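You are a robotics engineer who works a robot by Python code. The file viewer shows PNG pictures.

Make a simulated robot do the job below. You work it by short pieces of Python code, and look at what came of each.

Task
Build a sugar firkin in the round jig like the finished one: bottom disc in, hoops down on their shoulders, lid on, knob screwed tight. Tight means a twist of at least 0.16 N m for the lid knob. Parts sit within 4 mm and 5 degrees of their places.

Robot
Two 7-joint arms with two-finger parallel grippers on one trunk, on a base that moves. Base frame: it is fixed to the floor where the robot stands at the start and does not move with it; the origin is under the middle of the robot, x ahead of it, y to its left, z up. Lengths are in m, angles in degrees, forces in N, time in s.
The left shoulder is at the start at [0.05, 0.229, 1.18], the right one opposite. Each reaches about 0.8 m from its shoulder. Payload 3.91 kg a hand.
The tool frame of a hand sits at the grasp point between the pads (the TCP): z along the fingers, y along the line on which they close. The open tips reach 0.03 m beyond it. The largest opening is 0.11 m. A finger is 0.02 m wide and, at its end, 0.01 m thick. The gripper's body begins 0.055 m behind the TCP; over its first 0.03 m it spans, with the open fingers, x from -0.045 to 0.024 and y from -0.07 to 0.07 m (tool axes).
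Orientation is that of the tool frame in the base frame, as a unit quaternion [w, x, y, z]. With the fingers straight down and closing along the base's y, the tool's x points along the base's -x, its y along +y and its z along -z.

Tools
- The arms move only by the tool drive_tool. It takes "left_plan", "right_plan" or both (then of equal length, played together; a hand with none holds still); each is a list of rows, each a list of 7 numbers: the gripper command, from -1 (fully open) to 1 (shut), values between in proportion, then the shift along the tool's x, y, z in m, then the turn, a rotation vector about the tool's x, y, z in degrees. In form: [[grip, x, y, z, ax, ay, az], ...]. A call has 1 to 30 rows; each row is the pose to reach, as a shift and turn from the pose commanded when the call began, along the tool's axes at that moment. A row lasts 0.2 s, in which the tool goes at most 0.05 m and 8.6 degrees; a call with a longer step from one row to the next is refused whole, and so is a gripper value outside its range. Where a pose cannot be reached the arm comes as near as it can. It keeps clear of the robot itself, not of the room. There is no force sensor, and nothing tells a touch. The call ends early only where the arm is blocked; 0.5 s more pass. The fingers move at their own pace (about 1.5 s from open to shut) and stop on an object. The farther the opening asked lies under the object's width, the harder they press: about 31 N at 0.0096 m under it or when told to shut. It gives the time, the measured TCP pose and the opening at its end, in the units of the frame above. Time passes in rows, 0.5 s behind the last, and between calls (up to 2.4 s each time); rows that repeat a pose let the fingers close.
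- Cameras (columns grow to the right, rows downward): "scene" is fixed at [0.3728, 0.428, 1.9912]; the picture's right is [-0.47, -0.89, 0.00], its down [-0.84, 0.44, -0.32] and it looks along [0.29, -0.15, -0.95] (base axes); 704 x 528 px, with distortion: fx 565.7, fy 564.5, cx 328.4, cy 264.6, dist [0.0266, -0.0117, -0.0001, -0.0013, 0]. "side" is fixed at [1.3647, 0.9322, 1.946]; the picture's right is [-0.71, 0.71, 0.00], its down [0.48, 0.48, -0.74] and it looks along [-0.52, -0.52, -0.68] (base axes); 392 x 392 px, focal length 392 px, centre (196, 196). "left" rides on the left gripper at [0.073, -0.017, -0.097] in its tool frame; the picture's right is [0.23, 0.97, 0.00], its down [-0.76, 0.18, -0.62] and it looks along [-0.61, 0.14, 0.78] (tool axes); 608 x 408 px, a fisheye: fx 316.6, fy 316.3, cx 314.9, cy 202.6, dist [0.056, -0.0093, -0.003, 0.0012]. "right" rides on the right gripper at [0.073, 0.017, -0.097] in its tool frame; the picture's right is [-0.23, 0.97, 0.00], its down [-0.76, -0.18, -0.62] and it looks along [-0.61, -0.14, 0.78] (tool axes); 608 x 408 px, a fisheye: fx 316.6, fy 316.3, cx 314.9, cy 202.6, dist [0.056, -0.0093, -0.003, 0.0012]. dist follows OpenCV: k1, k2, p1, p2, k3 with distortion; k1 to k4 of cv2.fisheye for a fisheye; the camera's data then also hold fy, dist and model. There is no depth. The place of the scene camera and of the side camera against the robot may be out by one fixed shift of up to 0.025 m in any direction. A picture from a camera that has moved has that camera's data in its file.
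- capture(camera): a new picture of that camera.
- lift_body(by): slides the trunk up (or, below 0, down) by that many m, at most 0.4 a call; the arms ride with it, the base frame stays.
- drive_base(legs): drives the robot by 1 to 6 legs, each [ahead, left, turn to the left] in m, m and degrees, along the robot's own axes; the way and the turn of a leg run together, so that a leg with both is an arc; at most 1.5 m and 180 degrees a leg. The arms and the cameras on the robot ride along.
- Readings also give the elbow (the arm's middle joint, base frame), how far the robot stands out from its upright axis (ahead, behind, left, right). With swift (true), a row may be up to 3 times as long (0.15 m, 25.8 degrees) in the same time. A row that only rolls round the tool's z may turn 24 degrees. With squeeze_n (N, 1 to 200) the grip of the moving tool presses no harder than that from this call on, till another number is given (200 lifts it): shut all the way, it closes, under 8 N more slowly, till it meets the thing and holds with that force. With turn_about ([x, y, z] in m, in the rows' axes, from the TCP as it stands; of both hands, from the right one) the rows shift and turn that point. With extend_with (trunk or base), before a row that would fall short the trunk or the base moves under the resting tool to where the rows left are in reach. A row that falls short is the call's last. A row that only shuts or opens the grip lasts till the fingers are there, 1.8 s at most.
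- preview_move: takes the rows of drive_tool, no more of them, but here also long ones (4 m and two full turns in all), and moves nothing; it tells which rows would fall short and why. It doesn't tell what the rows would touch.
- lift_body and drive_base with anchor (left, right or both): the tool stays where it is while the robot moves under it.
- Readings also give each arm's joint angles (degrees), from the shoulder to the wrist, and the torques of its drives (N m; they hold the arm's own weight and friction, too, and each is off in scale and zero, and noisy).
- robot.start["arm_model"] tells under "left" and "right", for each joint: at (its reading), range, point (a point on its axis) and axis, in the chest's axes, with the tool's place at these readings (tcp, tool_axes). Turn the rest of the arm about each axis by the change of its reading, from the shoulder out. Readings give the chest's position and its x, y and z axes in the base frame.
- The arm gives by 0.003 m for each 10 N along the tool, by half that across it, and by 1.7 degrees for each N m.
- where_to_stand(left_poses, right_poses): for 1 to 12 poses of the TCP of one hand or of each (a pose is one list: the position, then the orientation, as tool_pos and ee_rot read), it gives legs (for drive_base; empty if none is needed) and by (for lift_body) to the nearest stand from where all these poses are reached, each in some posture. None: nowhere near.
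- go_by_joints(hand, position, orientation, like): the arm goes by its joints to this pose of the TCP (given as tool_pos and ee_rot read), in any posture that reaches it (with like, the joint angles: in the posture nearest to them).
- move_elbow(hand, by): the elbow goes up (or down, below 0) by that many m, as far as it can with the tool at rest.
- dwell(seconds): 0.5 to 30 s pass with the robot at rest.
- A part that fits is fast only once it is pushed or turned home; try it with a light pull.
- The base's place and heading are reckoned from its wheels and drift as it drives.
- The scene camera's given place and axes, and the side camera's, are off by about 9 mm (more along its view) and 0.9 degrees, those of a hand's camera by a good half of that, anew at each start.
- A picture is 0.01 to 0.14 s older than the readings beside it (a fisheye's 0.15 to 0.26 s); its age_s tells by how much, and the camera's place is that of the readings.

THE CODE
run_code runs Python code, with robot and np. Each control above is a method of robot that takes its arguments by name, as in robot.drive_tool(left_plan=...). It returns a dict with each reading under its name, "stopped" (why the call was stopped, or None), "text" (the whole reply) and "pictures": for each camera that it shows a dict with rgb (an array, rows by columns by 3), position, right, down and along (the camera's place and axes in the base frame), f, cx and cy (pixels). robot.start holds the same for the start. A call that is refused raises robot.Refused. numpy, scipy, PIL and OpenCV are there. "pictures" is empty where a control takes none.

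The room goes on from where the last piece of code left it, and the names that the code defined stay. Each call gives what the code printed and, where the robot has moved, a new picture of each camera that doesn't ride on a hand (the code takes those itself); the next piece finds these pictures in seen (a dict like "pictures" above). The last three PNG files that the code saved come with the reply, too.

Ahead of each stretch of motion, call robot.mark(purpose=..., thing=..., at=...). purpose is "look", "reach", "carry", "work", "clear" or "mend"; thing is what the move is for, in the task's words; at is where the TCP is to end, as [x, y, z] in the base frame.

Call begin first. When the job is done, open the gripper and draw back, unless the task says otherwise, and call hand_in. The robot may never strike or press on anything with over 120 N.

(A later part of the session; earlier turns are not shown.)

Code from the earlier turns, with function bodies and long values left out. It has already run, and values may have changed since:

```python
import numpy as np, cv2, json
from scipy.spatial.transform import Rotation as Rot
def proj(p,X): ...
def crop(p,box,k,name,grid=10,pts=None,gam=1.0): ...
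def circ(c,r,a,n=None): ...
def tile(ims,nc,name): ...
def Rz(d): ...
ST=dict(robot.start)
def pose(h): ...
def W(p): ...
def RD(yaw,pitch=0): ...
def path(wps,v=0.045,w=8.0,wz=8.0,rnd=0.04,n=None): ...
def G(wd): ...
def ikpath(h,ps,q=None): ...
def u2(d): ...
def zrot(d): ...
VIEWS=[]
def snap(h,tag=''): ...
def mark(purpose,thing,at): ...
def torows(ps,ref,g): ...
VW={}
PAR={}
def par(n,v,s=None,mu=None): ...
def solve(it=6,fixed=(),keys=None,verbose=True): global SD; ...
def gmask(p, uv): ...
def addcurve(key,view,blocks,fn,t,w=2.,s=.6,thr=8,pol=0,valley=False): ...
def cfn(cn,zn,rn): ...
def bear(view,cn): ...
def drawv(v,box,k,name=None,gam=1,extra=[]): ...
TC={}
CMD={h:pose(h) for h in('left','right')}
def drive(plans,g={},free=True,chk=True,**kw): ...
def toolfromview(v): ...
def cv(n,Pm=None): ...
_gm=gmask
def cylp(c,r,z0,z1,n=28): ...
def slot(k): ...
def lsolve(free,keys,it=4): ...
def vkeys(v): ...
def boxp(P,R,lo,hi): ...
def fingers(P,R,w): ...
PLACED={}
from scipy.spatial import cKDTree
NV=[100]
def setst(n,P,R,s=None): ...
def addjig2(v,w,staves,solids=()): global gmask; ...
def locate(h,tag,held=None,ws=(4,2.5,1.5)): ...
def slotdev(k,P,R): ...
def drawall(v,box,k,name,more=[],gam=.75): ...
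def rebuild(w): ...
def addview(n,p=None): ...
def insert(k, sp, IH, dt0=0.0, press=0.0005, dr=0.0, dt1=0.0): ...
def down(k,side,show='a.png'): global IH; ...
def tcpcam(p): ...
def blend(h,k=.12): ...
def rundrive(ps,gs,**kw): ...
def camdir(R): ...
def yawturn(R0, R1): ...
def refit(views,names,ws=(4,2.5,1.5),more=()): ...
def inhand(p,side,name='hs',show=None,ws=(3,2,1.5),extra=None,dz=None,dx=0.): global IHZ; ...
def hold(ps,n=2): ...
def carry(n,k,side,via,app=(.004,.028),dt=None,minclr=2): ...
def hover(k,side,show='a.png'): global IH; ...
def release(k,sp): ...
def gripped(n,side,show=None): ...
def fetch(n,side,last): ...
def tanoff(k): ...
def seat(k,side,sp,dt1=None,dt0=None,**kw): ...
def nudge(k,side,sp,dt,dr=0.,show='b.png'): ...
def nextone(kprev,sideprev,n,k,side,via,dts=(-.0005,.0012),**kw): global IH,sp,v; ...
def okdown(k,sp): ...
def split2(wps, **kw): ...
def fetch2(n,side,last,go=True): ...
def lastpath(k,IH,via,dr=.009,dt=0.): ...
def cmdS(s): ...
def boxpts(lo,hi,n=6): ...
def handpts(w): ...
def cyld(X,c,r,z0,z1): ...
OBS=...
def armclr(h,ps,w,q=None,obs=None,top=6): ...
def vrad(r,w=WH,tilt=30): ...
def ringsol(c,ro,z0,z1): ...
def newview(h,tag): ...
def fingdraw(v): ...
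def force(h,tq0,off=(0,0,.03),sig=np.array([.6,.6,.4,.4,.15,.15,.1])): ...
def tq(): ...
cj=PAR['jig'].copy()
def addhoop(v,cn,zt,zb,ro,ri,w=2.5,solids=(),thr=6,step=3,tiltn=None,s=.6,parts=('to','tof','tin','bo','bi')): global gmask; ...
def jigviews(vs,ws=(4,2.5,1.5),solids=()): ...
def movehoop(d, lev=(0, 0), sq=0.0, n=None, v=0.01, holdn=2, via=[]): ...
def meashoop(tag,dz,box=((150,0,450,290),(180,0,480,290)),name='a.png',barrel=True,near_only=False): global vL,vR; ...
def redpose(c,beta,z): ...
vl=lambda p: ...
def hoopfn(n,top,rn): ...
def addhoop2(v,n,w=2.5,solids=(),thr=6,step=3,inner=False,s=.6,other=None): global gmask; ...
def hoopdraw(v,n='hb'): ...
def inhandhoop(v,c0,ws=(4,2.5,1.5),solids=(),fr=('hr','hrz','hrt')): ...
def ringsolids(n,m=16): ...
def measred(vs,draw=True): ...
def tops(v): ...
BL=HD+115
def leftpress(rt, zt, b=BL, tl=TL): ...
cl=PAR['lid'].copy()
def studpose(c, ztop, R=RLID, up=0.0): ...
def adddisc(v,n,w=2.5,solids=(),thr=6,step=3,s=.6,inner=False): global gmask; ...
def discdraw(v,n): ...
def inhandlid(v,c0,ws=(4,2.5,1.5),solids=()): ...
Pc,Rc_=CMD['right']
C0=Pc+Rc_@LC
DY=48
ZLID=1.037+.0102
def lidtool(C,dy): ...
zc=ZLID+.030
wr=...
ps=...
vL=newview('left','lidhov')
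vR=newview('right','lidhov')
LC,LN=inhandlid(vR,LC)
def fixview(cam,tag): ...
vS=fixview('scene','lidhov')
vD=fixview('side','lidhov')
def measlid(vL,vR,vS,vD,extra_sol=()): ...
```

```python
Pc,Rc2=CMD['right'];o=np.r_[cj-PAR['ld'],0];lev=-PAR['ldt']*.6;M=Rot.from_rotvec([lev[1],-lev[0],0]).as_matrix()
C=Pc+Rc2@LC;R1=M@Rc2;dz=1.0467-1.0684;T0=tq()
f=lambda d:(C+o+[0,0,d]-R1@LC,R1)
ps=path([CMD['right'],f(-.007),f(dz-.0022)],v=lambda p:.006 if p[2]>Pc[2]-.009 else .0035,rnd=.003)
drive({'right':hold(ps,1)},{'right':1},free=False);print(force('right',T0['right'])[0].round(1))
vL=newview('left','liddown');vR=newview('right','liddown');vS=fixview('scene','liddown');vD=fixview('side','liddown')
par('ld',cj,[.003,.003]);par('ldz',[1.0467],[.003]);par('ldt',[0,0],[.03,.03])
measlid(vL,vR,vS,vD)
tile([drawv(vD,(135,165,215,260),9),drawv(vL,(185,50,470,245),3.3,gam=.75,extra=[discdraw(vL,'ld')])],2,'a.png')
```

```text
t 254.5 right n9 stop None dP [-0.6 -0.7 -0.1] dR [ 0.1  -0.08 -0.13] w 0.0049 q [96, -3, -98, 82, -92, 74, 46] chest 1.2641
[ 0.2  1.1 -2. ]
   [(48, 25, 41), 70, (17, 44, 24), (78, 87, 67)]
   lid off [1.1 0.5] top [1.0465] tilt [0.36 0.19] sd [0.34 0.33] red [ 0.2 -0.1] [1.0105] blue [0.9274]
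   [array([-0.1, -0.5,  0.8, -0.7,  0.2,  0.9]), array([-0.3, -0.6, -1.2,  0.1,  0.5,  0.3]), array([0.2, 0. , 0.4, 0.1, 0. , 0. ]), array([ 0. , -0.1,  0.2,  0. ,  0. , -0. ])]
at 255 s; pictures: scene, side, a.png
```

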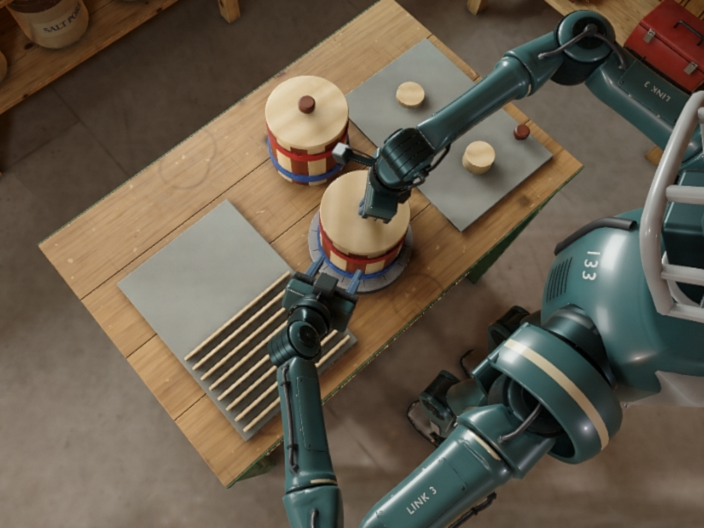

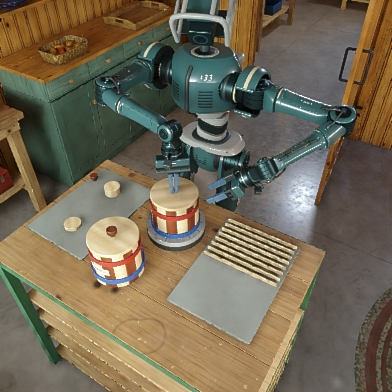

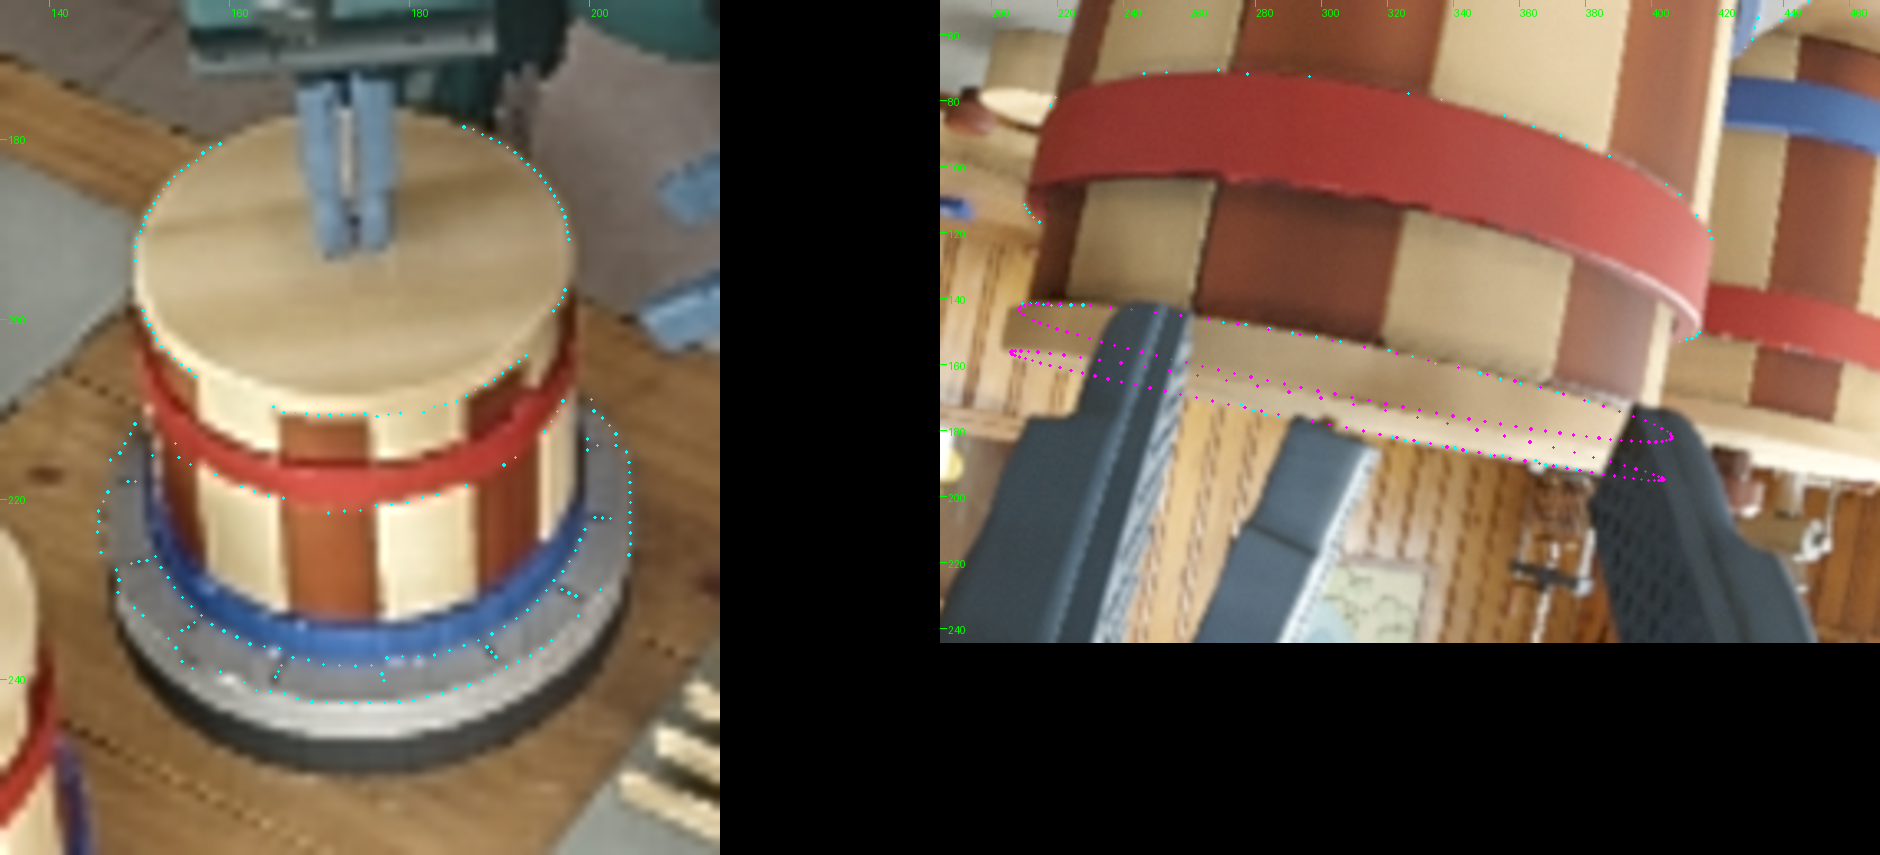

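```python
Pc,Rc2=CMD['right'];T0=tq()
mark('work','lid',Pc+[0,0,-.006])
drive({'right':[(Pc+[0,0,d],Rc2) for d in(-.002,-.0045,-.006)]},{'right':1},free=False);print(force('right',T0['right'])[0].round(1))
pP=snap('left','lidpressed')
OBS['lid']=(cj,.083,1.036,1.047);OBS['stud']=(cj,.004,1.04,1.059);OBS['riser2']=(cl,.032,.86,.885)
Pu=Pc+[0,0,.001]
ck=PAR['knob'].copy();RK=RD(178+180);Pk=np.r_[ck,.898+.030+.010]
wr=[(Pu,Rc2),(Pu+[0,0,.034],Rc2),(np.r_[W([.42,-.10,0])[:2],1.105],Rz(75)@RD(220),zrot(75)),(Pk+[0,0,.06],RK,zrot(63)),(Pk,RK)]
ps=path(wr,v=lambda p:.016 if min(np.linalg.norm(p-Pu),np.linalg.norm(p-Pk))<.022 else .04,w=8.4,wz=8.4,rnd=[.014,.08,.04]);print(len(ps))
armclr('right',ps[2:],.055,obs={k:OBS[k] for k in('lid','stud','fin','riser','knob','mat')})
print(robot.preview_move(right_plan=torows(ps,CMD['right'],0))['text'])
a=[p for p in VIEWS if p['tag']=='liddown' and p['cam']=='left'][0]
tile([crop(a,(195,120,415,205),8,None,gam=.75),crop(pP,(195,120,415,205),8,None,gam=.75)],1,'a.png')
```

```text
t 255.2 right n3 stop None dP [-0.7 -0.4  5.4] dR [ 0.26 -0.11 -0.27] w 0.0049 q [96, -3, -98, 82, -93, 74, 46] chest 1.2654
[ 0.2  1.  -9.3]
23
  right [(('fing', 'knob'), 13, 20), (('fing', 'stud'), 27, 1), (('fing', 'lid'), 29, 3), (('fing', 'mat'), 40, 20), (('fing', 'riser'), 47, 20), (('body', 'riser'), 91, 20)] ikerr 0.1 q [  84.   66. -108.  109. -101.   68. -132.]
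every row is in reach
at 255 s; pictures: scene, side, a.png
```

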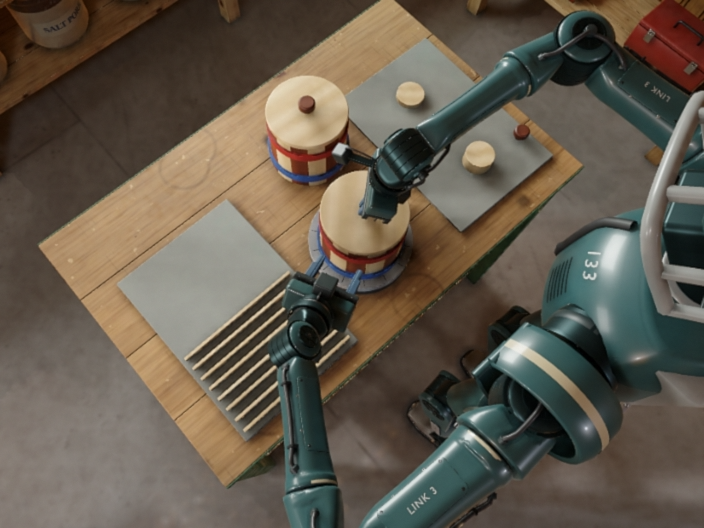

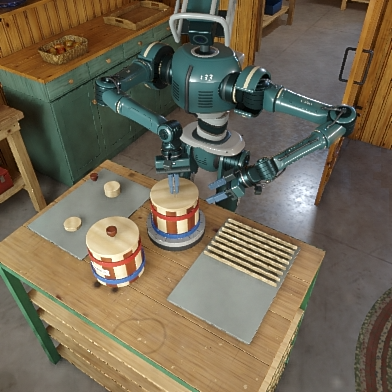

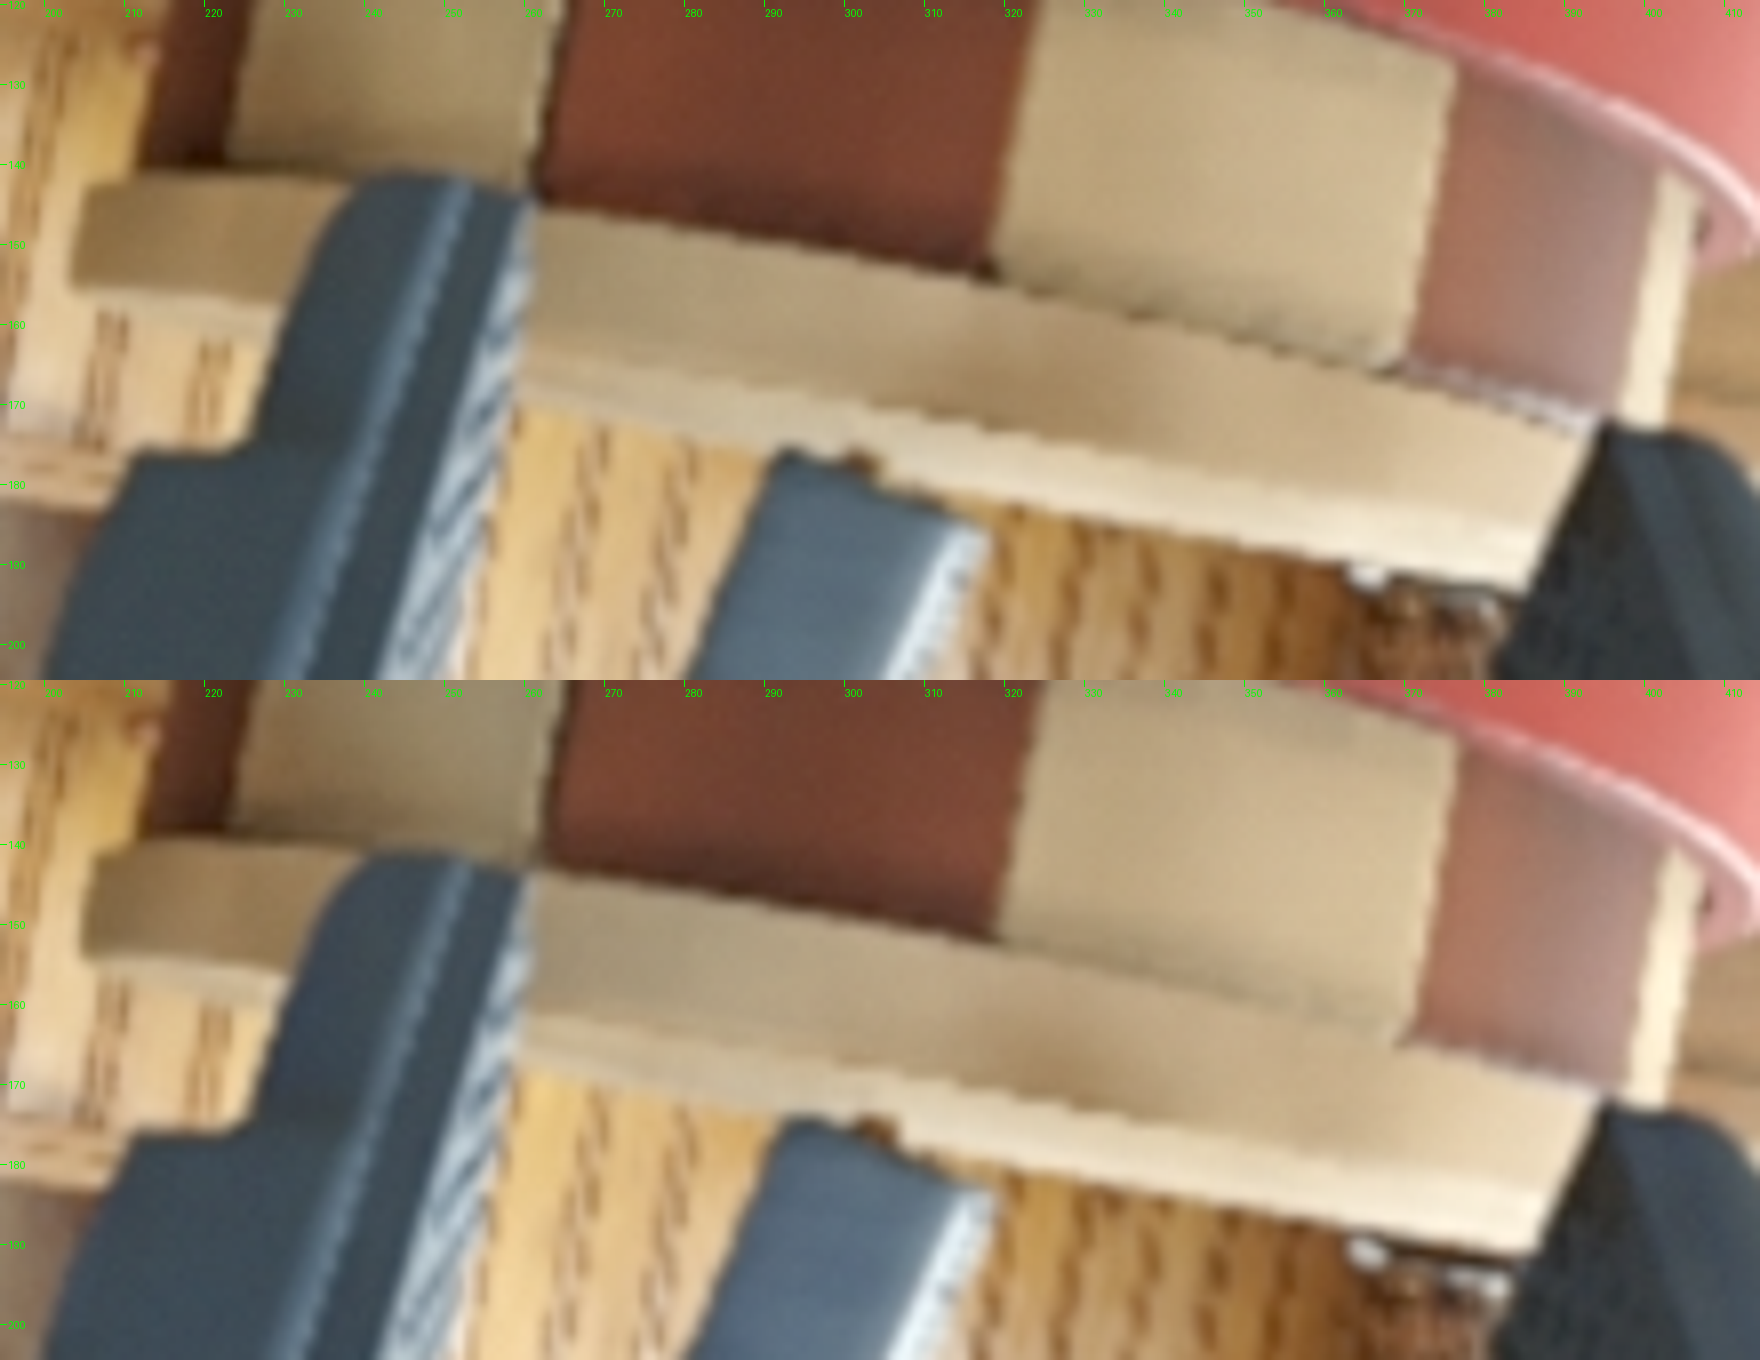

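```python
Pu=Pc+[0,0,-.0005];wr[0]=(Pu,Rc2)
ps=path(wr,v=lambda p:.016 if min(np.linalg.norm(p-Pu),np.linalg.norm(p-Pk))<.022 else .04,w=8.4,wz=8.4,rnd=[.014,.08,.04])
mark('clear','lid',wr[1][0])
drive({'right':[(Pc+[0,0,-.003],Rc2),(Pu,Rc2),(Pu,Rc2),(Pu,Rc2)]},{'right':[1,1,1,G(.02)]},free=False)
mark('reach','lid knob',np.r_[ck,.911])
drive({'right':hold(ps)},{'right':[G(.02)]*3+[G(.056)]*(len(ps)-1)})
vR=newview('right','knobpre');vL=newview('left','lidfree')
tile([crop(VW[vR],(220,70,420,250),4.5,None,gam=.7),crop(VW[vL],(195,100,415,225),4.3,None,gam=.75)],2,'a.png')
```

```text
t 256.3 right n4 stop None dP [-0.2  0.9  0.4] dR [-0.26  0.13 -0.19] w 0.0196 q [96, -3, -98, 82, -92, 75, 46] chest 1.2652
t 261.4 right n25 stop None dP [ 0.3 -1.7  0.6] dR [ 0.14 -0.22 -0.01] w 0.0556 q [82, 66, -107, 110, -102, 68, -132] chest 1.2654
at 261 s; pictures: scene, side, a.png
```

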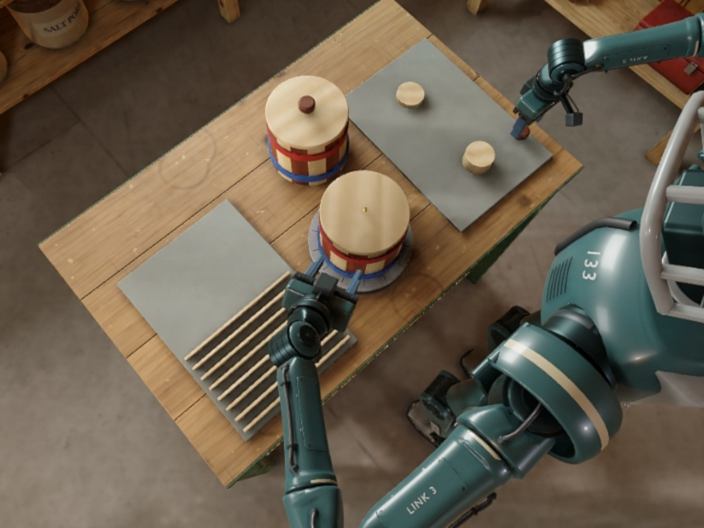

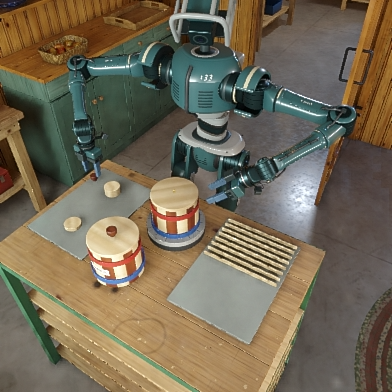

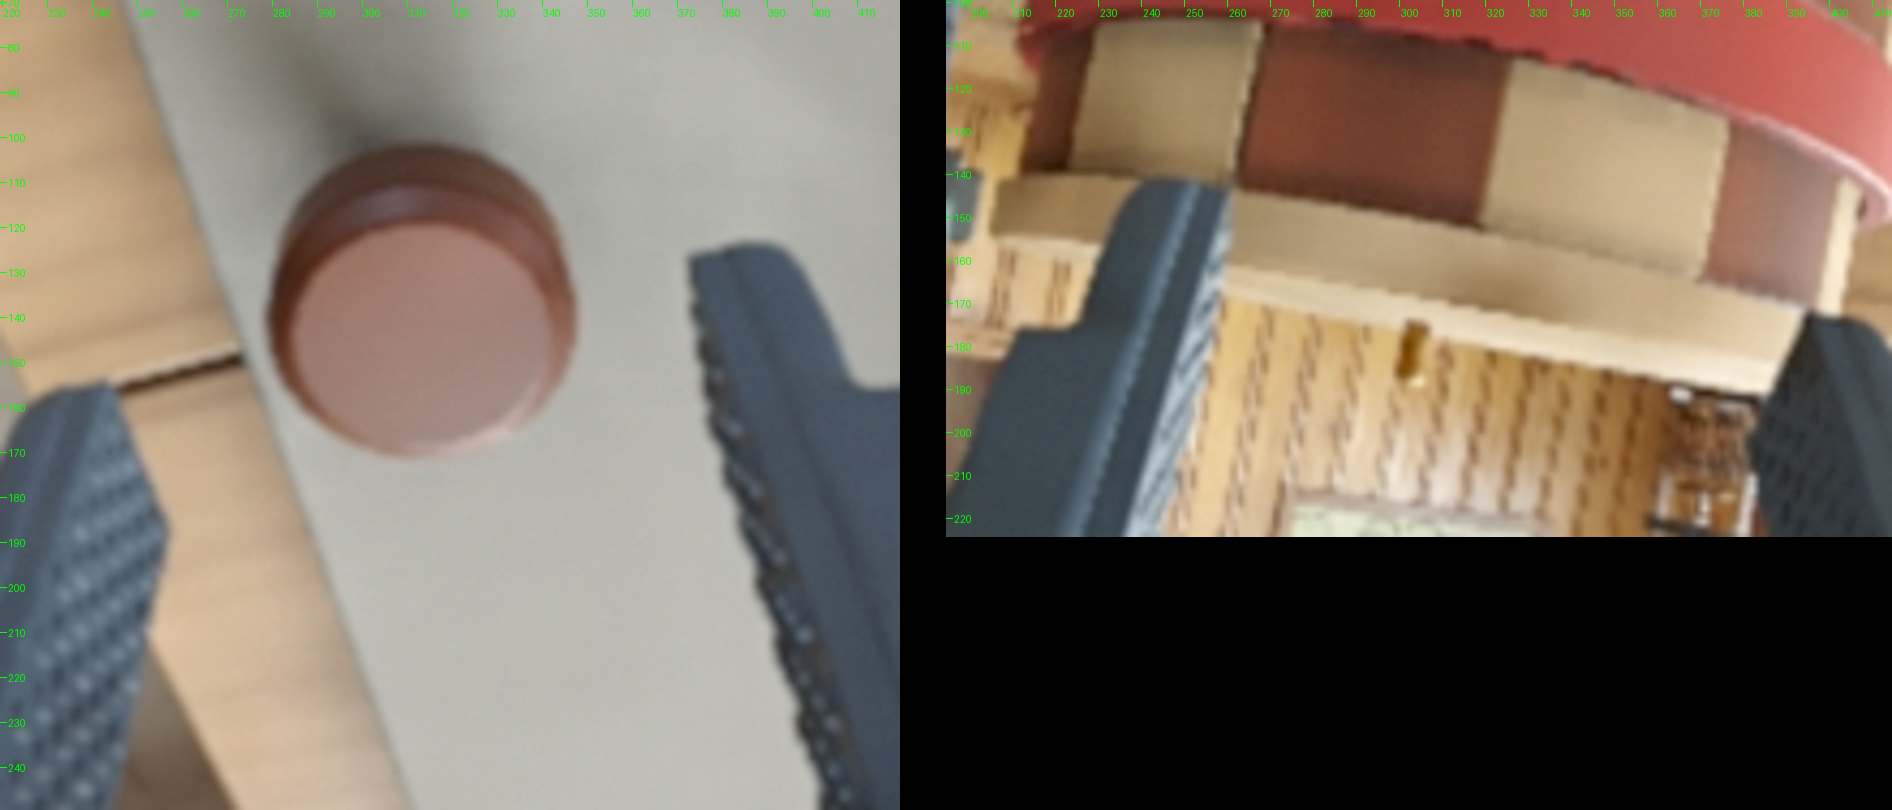

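```python
vK=[k for k in VW if VW[k].get('tag')=='bluepre' and VW[k]['cam']=='right'][0];print(vK)
par('kc',ck,[.004,.004]);par('kzt',[.8984],[.003]);par('krt',[.0145],[.002]);par('kzu',[.8955],[.003]);par('kru',[.017],[.002]);par('kzb',[.8804],[.003]);par('kzn',[.8684],[.0005]);par('krn',[.010],[.002])
def knobfit(v,w,side=False):
    global gmask
    b=bear(v,'kc');gmask=lambda p,uv:(uv[:,0]>3)&(uv[:,1]>3)&(uv[:,0]<p['rgb'].shape[1]-3);m=[]
    try:
        m.append(addcurve('k_top',v,['kc','kzt','krt'],cfn('kc','kzt','krt'),np.arange(0,360,8),w,thr=5))
        m.append(addcurve('k_up',v,['kc','kzu','kru'],cfn('kc','kzu','kru'),np.r_[b+np.arange(70,115,6),b-np.arange(70,115,6)] if not side else np.r_[b+np.arange(82,100,4),b-np.arange(82,100,4)],w,thr=5))
        m.append(addcurve('k_bot',v,['kc','kzb','kru'],cfn('kc','kzb','kru'),b+180+np.arange(-72,73,8),w,thr=5))
        if side: m.append(addcurve('k_neck',v,['kc','kzn','krn'],cfn('kc','kzn','krn'),b+180+np.arange(-72,73,10),w,thr=5))
    finally: gmask=_gm
    return m
KP=['kc','kzt','krt','kzu','kru','kzb','kzn','krn']
def kdraw(v):
    t=np.arange(0,360,8.);return [(proj(cv(v),cfn('kc',a_,b)(PAR,t)),(255,0,255)) for a_,b in(('kzt','krt'),('kzu','kru'),('kzb','kru'),('kzn','krn'))]
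for w,fr in((4,['kc']),(3,KP),(2,KP),(1.5,KP+['v_'+vR])):
    m=knobfit(vR,w)+knobfit(vK,w,True);lsolve(fr,[k for k in vkeys(vR)+vkeys(vK) if k[1][:2]=='k_'])
print(m,{k:PAR[k].round(4).tolist() for k in KP},(PAR['v_'+vR]*1e3).round(1))
P,R=toolfromview(vR);print('view-cmd',((P-CMD['right'][0])*1e3).round(1),'top in tool',R.T@(np.r_[PAR['kc'],PAR['kzt']]-P))
tile([drawv(vR,(265,85,365,185),8,gam=.7,extra=kdraw(vR)),drawv(vK,(520,55,608,155),8,gam=.7,extra=kdraw(vK))],2,'a.png')
```

```text
R178
[34, 16, 19, 32, 5, 5, 13] {'kc': [0.7712, -0.2863], 'kzt': [0.898], 'krt': [0.0139], 'kzu': [0.8937], 'kru': [0.0169], 'kzb': [0.8806], 'kzn': [0.8688], 'krn': [0.0116]} [-0.1 -1.4  0.1  1.9  0.3  0.3]
view-cmd [-1.1 -1.3 -0.6] top in tool [-0.0005  0.0012  0.0394]
at 261 s; pictures: a.png
```

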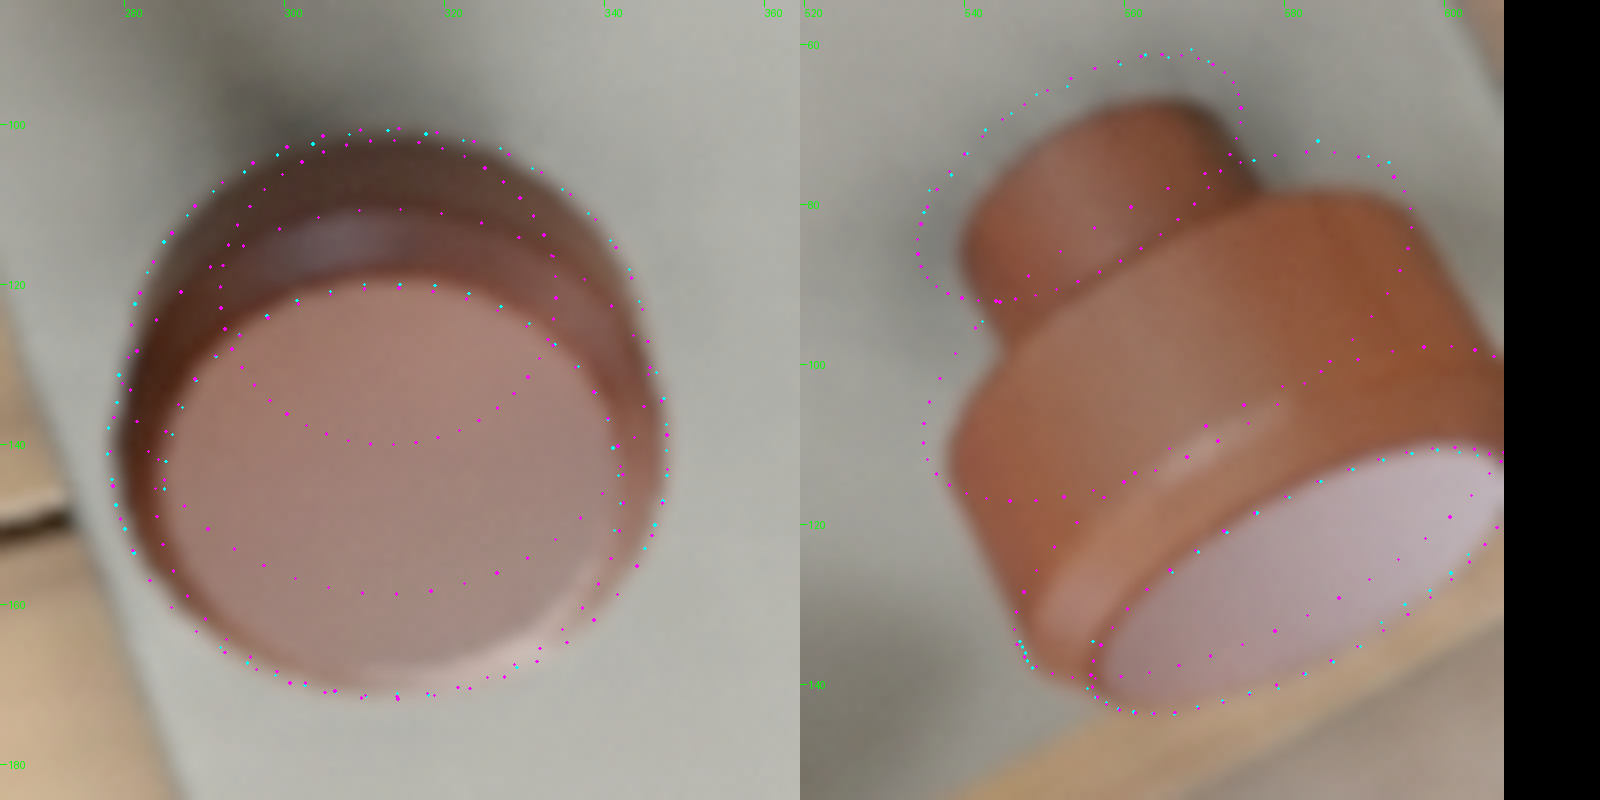

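```python
from scipy.optimize import least_squares
def pix(box,k,x,y,x0=0): return [box[0]+(x-x0)/k-.5,box[1]+y/k-.5]
B2=(520,55,608,155);B1=(265,85,365,185)
man={('kzn','krn',vK):[pix(B2,8,*q,800) for q in[(962,250),(985,195),(1040,145),(1100,112),(1160,97),(1195,105)]],
     ('kzb','kru',vK):[pix(B2,8,*q,800) for q in[(949,465),(965,405),(1005,352),(1100,275),(1200,215),(1300,189),(1385,192)]],
     ('kzt','krt',vK):[pix(B2,8,*q,800) for q in[(1100,675),(1130,610),(1200,548),(1300,487),(1400,450),(1470,445),(1160,710),(1300,675),(1400,615)]],
     ('kzb','kru',vR):[pix(B1,8,*q) for q in[(160,258),(215,198),(290,153),(390,133),(480,150),(560,192),(625,265)]],
     ('kzt','krt',vR):[pix(B1,8,*q) for q in[(163,460),(200,365),(280,300),(385,275),(480,293),(565,350),(617,450)]],
     ('kzu','kru',vR):[pix(B1,8,*q) for q in[(113,450),(125,520),(667,440),(655,520),(390,207)]]}
names=['kzt','krt','kzu','kru','kzb','krn'];tt=np.arange(0,360,.5)
def res(x):
    d=dict(zip(names,x[2:8]));d['kzn']=.8684;r=[]
    for (zn,rn,v_),pts in man.items():
        u=proj(cv(v_),circ([x[0]+(x[8] if v_==vK else 0),x[1]+(x[9] if v_==vK else 0),d[zn]],d[rn],tt))
        for q in pts:
            i=np.linalg.norm(u-q,axis=1).argmin();tn=u[(i+1)%len(u)]-u[i-1];tn/=np.linalg.norm(tn);r.append((q-u[i])@[tn[1],-tn[0]]/.5)
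    return np.r_[r,x[8:]/.0012]
PAR['v_'+vR]*=0
s=least_squares(res,[.772,-.286,.896,.014,.892,.0168,.88,.009,0,0],diff_step=None,x_scale=.001,jac='3-point')
print(s.x.round(4),np.abs(s.fun).mean())
PAR['kc']=s.x[:2].copy()
for n_,x in zip(names,s.x[2:8]): PAR[n_]=np.array([x])
PAR['kzn']=np.array([.8684])
P,R=toolfromview(vR);print('view-cmd',((P-CMD['right'][0])*1e3).round(1),'top in tool',R.T@(np.r_[PAR['kc'],PAR['kzt']]-P))
tile([crop(VW[vR],B1,8,None,gam=.7,pts=kdraw(vR)),crop(VW[vK],B2,8,None,gam=.7,pts=kdraw(vK))],2,'a.png')
```

```text
[ 0.7727 -0.2862  0.897   0.0139  0.8939  0.0169  0.8818  0.0089 -0.0039 -0.0005] 0.47339876741626546
view-cmd [ 0.1 -1.3  0.5] top in tool [-0.0007  0.0012  0.0415]
at 261 s; pictures: a.png
```

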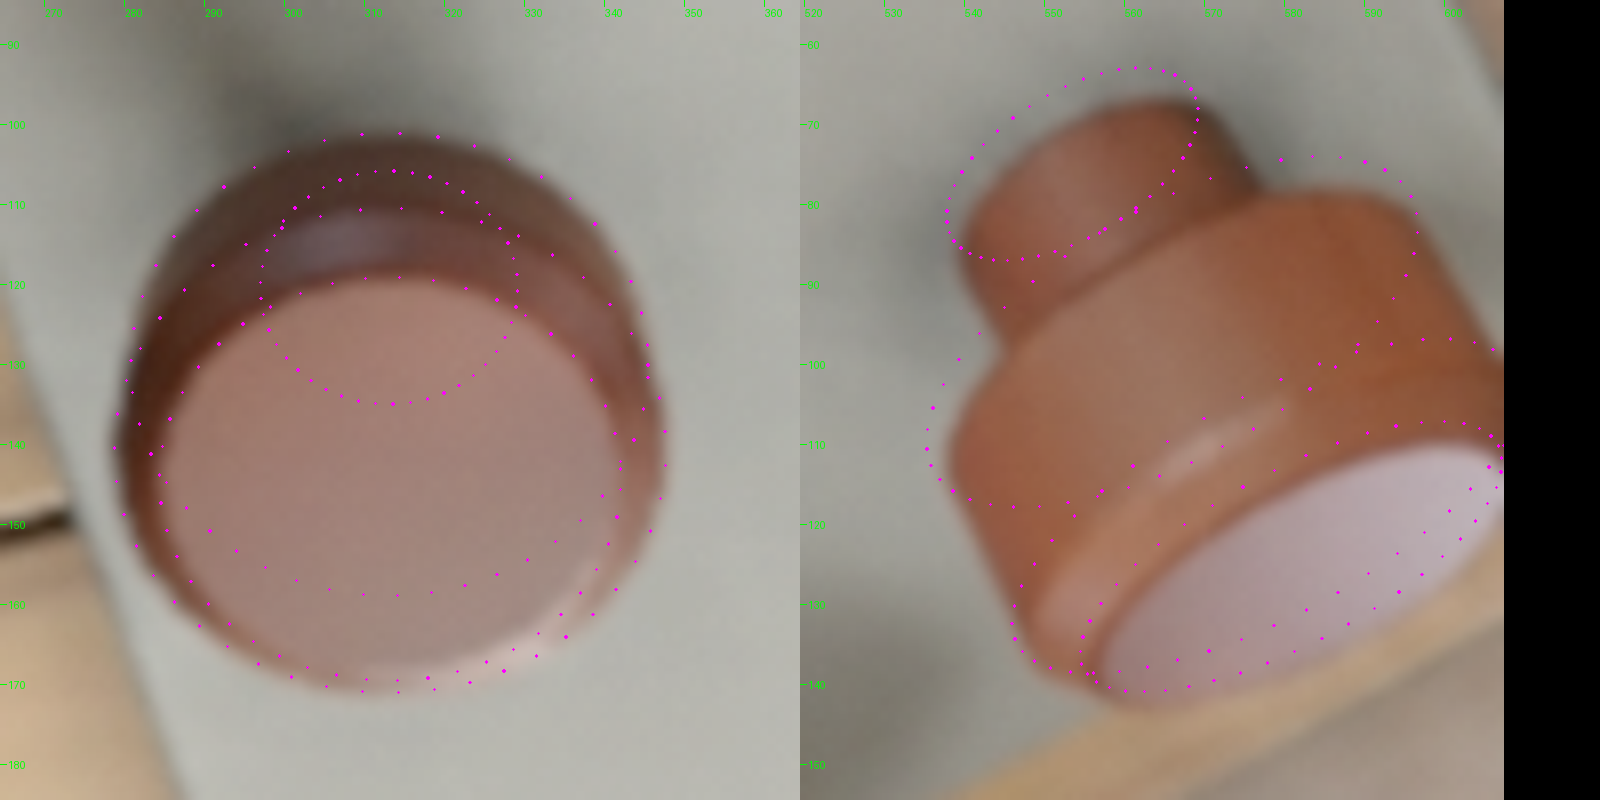

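```python
Pc,Rc2=CMD['right'];Pg=Pc+Rc2@[-.0006,.0012,.0275]
mark('reach','lid knob',Pg)
ps=path([CMD['right'],(Pg,Rc2)],v=.009)
drive({'right':ps+[ps[-1]]*2},{'right':[G(.056)]*(len(ps)+1)+[1]},free=False,squeeze_n=16)
def inhandknob(v,c0,ws=(4,2.5,1.5)):
    global gmask
    P,R=toolfromview(v);C=P+R@c0;par('kc',C[:2],[.002,.002]);par('kzt',[C[2]],[.003])
    fnb=lambda Pm,t:circ([*Pm['kc'],Pm['kzt'][0]-.0152],.0169,t);fnt=lambda Pm,t:circ([*Pm['kc'],Pm['kzt'][0]],.0139,t);fnu=lambda Pm,t:circ([*Pm['kc'],Pm['kzt'][0]-.0031],.0169,t)
    b=bear(v,'kc');gmask=lambda p,uv:np.ones(len(uv),bool)
    try:
        for w in ws:
            m=[addcurve('k_top',v,['kc','kzt'],fnt,np.r_[b+np.arange(-45,46,6),b+180+np.arange(-60,61,6)],w,thr=5),addcurve('k_bot',v,['kc','kzt'],fnb,b+180+np.arange(-48,49,6),w,thr=5)]
            lsolve(['kc','kzt'],[k for k in vkeys(v) if k[1][:2]=='k_'])
    finally: gmask=_gm
    C=np.r_[PAR['kc'],PAR['kzt']];print('  knob',m,'top in tool',(R.T@(C-P)).round(4),(SD['kc']*1e3).round(2),(SD['kzt']*1e3).round(2))
    t=np.arange(0,360,8.);return R.T@(C-P),[(proj(cv(v),f(PAR,t)),(255,0,255)) for f in(fnb,fnt,fnu)]
vR=newview('right','knobgrip');KC,ex=inhandknob(vR,np.array([0,0,.013]))
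drawv(vR,(240,110,380,240),7,'a.png',gam=.7,extra=ex)
rs=[robot.capture(camera='side') for _ in range(6)];print([k for k in rs[0] if k!='pictures'])
print([r.get('right_joint torques') for r in rs],ST['right_joint torques'])
```

```text
t 264.0 right n6 stop None dP [0.2 0.8 1.8] dR [ 0.12 -0.19 -0.01] w 0.0327 q [82, 64, -111, 107, -103, 64, -132] chest 1.2636
  knob [37, 17] top in tool [0.0018 0.0004 0.0124] [0.18 0.08] [0.3]
['stopped', 'text', 'taken']
[None, None, None, None, None, None] [9.76, 1.33, 5.65, 0.86, 0.13, 0.03, -0.11]
at 264 s; pictures: scene, side, a.png
```

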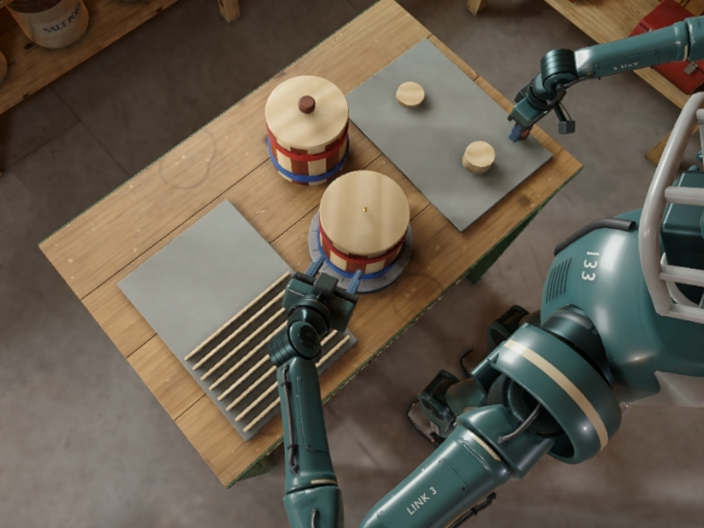

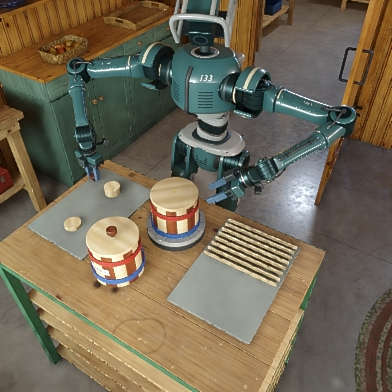

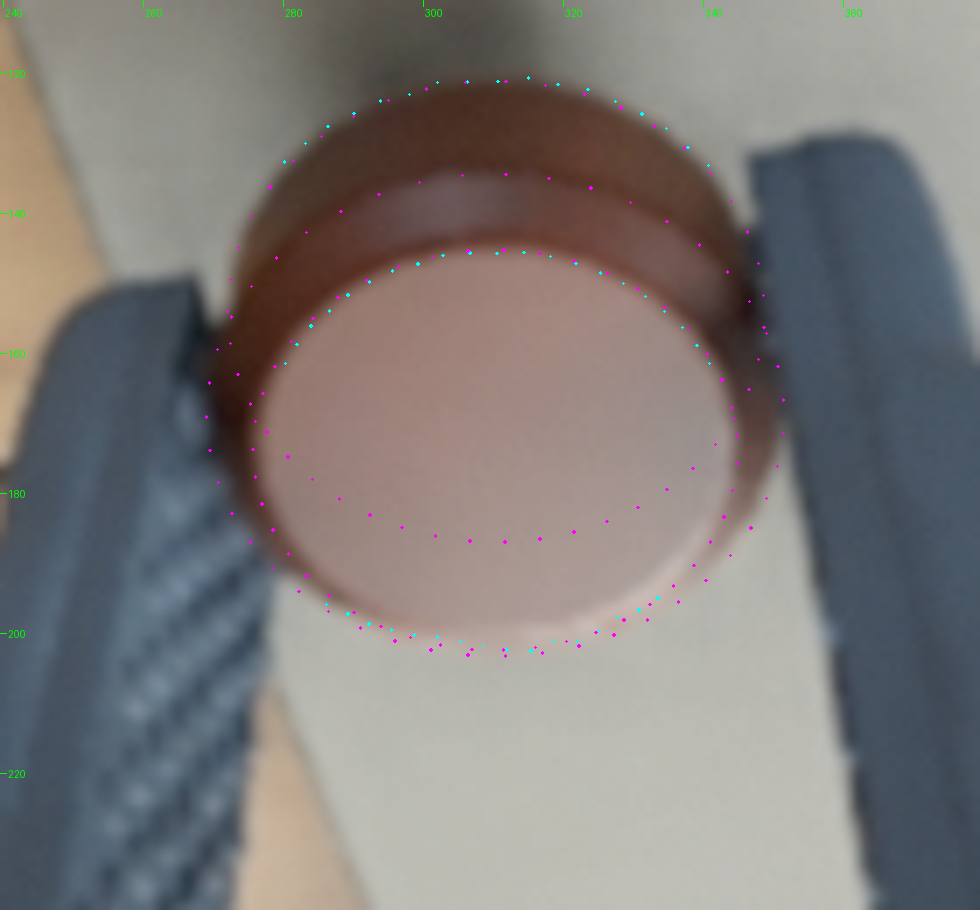

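```python
vL=newview('left','lidfree');vS=fixview('scene','lidfree');vD=fixview('side','lidfree')
par('ld',cj,[.003,.003]);par('ldz',[1.046],[.002]);par('ldt',[0,0],[.004,.004])
measlid(vL,None,vS,vD)
t=np.arange(0,360,30.);z=PAR['ldz'][0]
def studdraw(v): return [(proj(cv(v),circ([*PAR['ld'],PAR['ldz'][0]+d],.003,t)),(255,0,255)) for d in(0,.012)]
tile([drawv(vS,(315,165,415,265),8,extra=studdraw(vS)),drawv(vL,(270,150,350,210),11,extra=studdraw(vL))],2,'a.png')
CS=PAR['ld'].copy();ZL=1.046
Pc,Rc2=CMD['right'];KC=np.array([.0012,0,.0132]);KB=KC+[0,0,.0286]
CAM0=232
def knobtool(z,cam,c=None): R=RD(cam+180);return np.r_[CS if c is None else c,z]-R@KB,R
Kh=knobtool(ZL+.012+.006,CAM0)
wr=[CMD['right'],(Pc+[0,0,.07],Rc2),(np.r_[W([.42,-.10,0])[:2],Kh[0][2]+.012],RD(208+180)),(Kh[0]+[0,0,.012],Kh[1]),Kh]
vr_=lambda p:.014 if p[2]<Pc[2]+.015 or np.linalg.norm(p-Kh[0])<.02 else .04
pr_=path(wr,v=vr_,rnd=[.045,.07,.012]);N=len(pr_)
Lp=leftpress(.060,ZL-.0035)
wl=[CMD['left'],leftpress(.105,ZL+.016),leftpress(.060,ZL+.014),Lp]
pl={'left':path(wl,v=lambda p:.004 if np.linalg.norm(p-Lp[0])<.008 else .012,rnd=[.015,.01],n=N),'right':pr_}
ob={k:OBS[k] for k in('lid','stud','fin','riser','mat','red')}
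print(N);armclr('left',pl['left'][:-4],.06,obs=ob);qr=armclr('right',pl['right'],.034,obs=ob)
XL=np.concatenate([Lp[0]+X@Lp[1].T for X in handpts(.06).values()]);tr=cKDTree(XL);HP=np.concatenate(list(handpts(.034).values()))
sw=[knobtool(ZL,c) for c in np.arange(CAM0,-90,-8)]
print('hand to hand',[int(1e3*tr.query(p+HP@r.T)[0].min()) for p,r in sw])
print(ikpath('right',sw,qr)[::8].round(0))
print(robot.preview_move(left_plan=torows(pl['left'],CMD['left'],0),right_plan=torows(pl['right'],CMD['right'],1))['text'])
```

```text
[(58, 24, 36), (86, 46, 25), (103, 87, 71)]
   lid off [0.4 1.1] top [1.0453] tilt [-0.04 -0.02] sd [0.27 0.27] red [ 0.3 -0. ] [1.0103] blue [0.9274]
   [array([-0.2, -0.5,  0.8, -0.9, -0.2,  1.8]), array([ 0.1, -0.2,  0.1,  0. ,  0.1, -0. ]), array([ 0.4, -0.2,  0.1,  0. ,  0.1,  0.1])]
19
  left [(('fing', 'lid'), 0, 14), (('fing', 'red'), 35, 14), (('fing', 'stud'), 53, 14), (('body', 'lid'), 66, 14), (('body', 'red'), 89, 14), (('cam', 'lid'), 91, 14)] ikerr 0.1 q [  88.   80. -105.  123.  118.  -28.  -46.]
  right [(('fing', 'mat'), 16, 0), (('fing', 'stud'), 21, 18), (('fing', 'lid'), 28, 18), (('fing', 'riser'), 56, 0), (('fing', 'red'), 63, 18), (('body', 'riser'), 68, 0)] ikerr 0.1 q [  97.  -10.  -94.   65.  -81.   88. -157.]
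hand to hand [17, 18, 21, 26, 25, 25, 25, 26, 27, 23, 21, 21, 19, 19, 22, 23, 20, 19, 20, 20, 23, 26, 26, 25, 25, 26, 27, 22, 19, 17, 15, 17, 19, 22, 26, 29, 32, 36, 33, 30, 27]
[[  96.  -10.  -95.   65.  -82.   87. -157.    0.]
 [  97.  -10.  -97.   66.  -80.   85.  -93.    0.]
 [  99.  -10. -100.   66.  -77.   83.  -29.    0.]
 [ 102.  -11. -104.   66.  -72.   80.   34.    0.]
 [ 106.  -12. -109.   66.  -67.   77.   97.    0.]
 [ 110.  -14. -115.   66.  -59.   73.  158.    0.]]
every row is in reach
at 264 s; pictures: scene, side, a.png
```

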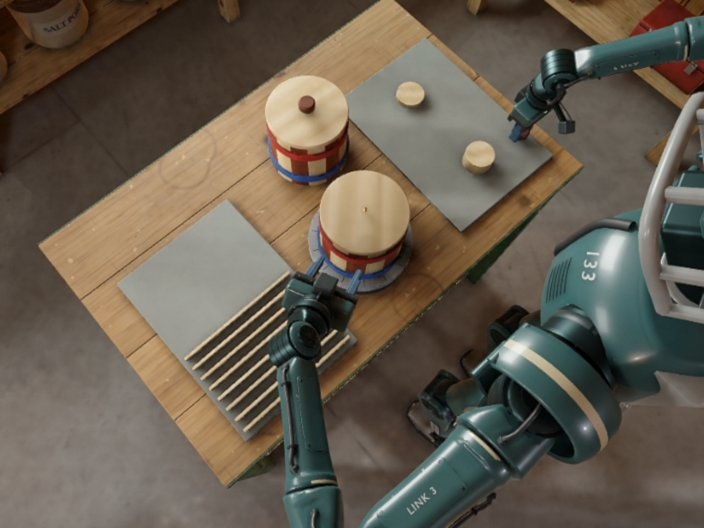

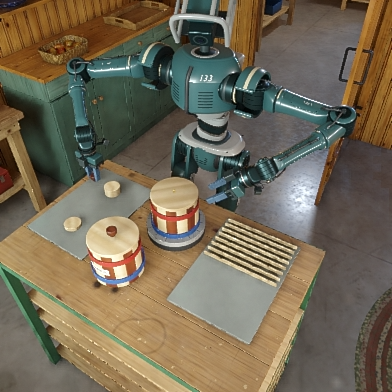

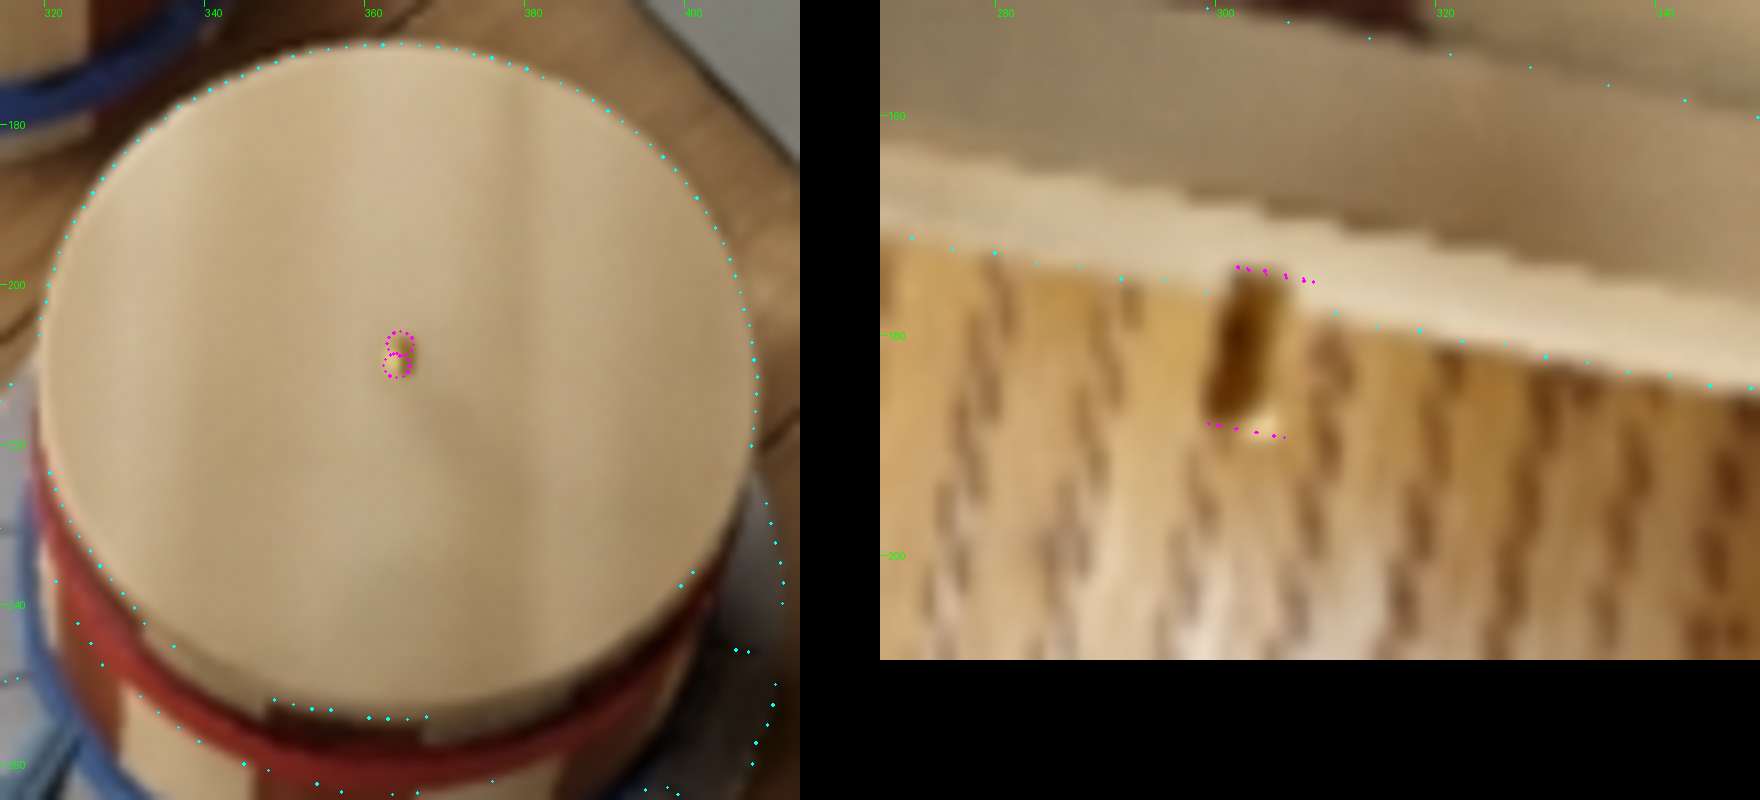

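```python
ZL=1.0455;CS=PAR['ld']-0.0004*u2(BL+90)[:2]*0
Kh=knobtool(ZL+.012+.006,CAM0)
wr=[CMD['right'],(Pc+[0,0,.07],Rc2),(np.r_[W([.42,-.10,0])[:2],Kh[0][2]+.012],RD(208+180)),(Kh[0]+[0,0,.012],Kh[1]),Kh]
pr_=path(wr,v=vr_,rnd=[.045,.07,.012]);N=len(pr_)
Lp=leftpress(.067,ZL-.003,tl=60)
wl=[CMD['left'],leftpress(.108,ZL+.016,tl=57),leftpress(.067,ZL+.014,tl=60),Lp]
pl={'left':path(wl,v=lambda p:.004 if np.linalg.norm(p-Lp[0])<.008 else .012,rnd=[.015,.01],n=N),'right':pr_}
XL=np.concatenate([Lp[0]+X@Lp[1].T for X in handpts(.05).values()]);tr=cKDTree(XL)
c=[int(1e3*tr.query(p+HP@r.T)[0].min()) for p,r in sw];print(min(c));assert min(c)>=25
for p,r in pr_:
    X=circ(p+r@KB,.017,np.arange(0,360,30));print(int(1e3*min(cyld(X,*OBS[o]).min() for o in('lid','stud','riser','red'))),end=' ')
T0=tq()
mark('carry','lid knob',knobtool(ZL+.004,CAM0)[0])
drive({h:hold(ps) for h,ps in pl.items()},{'left':G(.05),'right':1},free=False)
print('left force',force('left',T0['left'])[0].round(1),ST['right_joint torques'])
vL=newview('left','knobhov');vR=newview('right','knobhov')
tile([crop(VW[vL],(230,110,400,270),5,None,gam=.7),crop(VW[vR],(130,0,500,310),2.6,None,gam=.8,grid=20)],2,'a.png')
```

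```text
30
69 69 69 67 68 84 104 124 144 142 108 73 41 28 28 16 18 14 12 t 268.3 left n21 stop None dP [-0.7 -1.4  2.8] dR [ 0.01 -0.14 -0.18] w 0.05 q [83, 82, -104, 122, 132, -24, -64] chest 1.2693
t 268.3 right n21 stop None dP [ 0.4  0.4 -0.8] dR [-0.06  0.1  -0.25] w 0.0327 q [96, -10, -93, 65, -83, 89, -156] chest 1.2693
left force [-0.9  1.6 -3. ] [14.22, 1.67, 5.78, -0.07, 0.11, 0.1, -0.07]
at 268 s; pictures: scene, side, a.png
```

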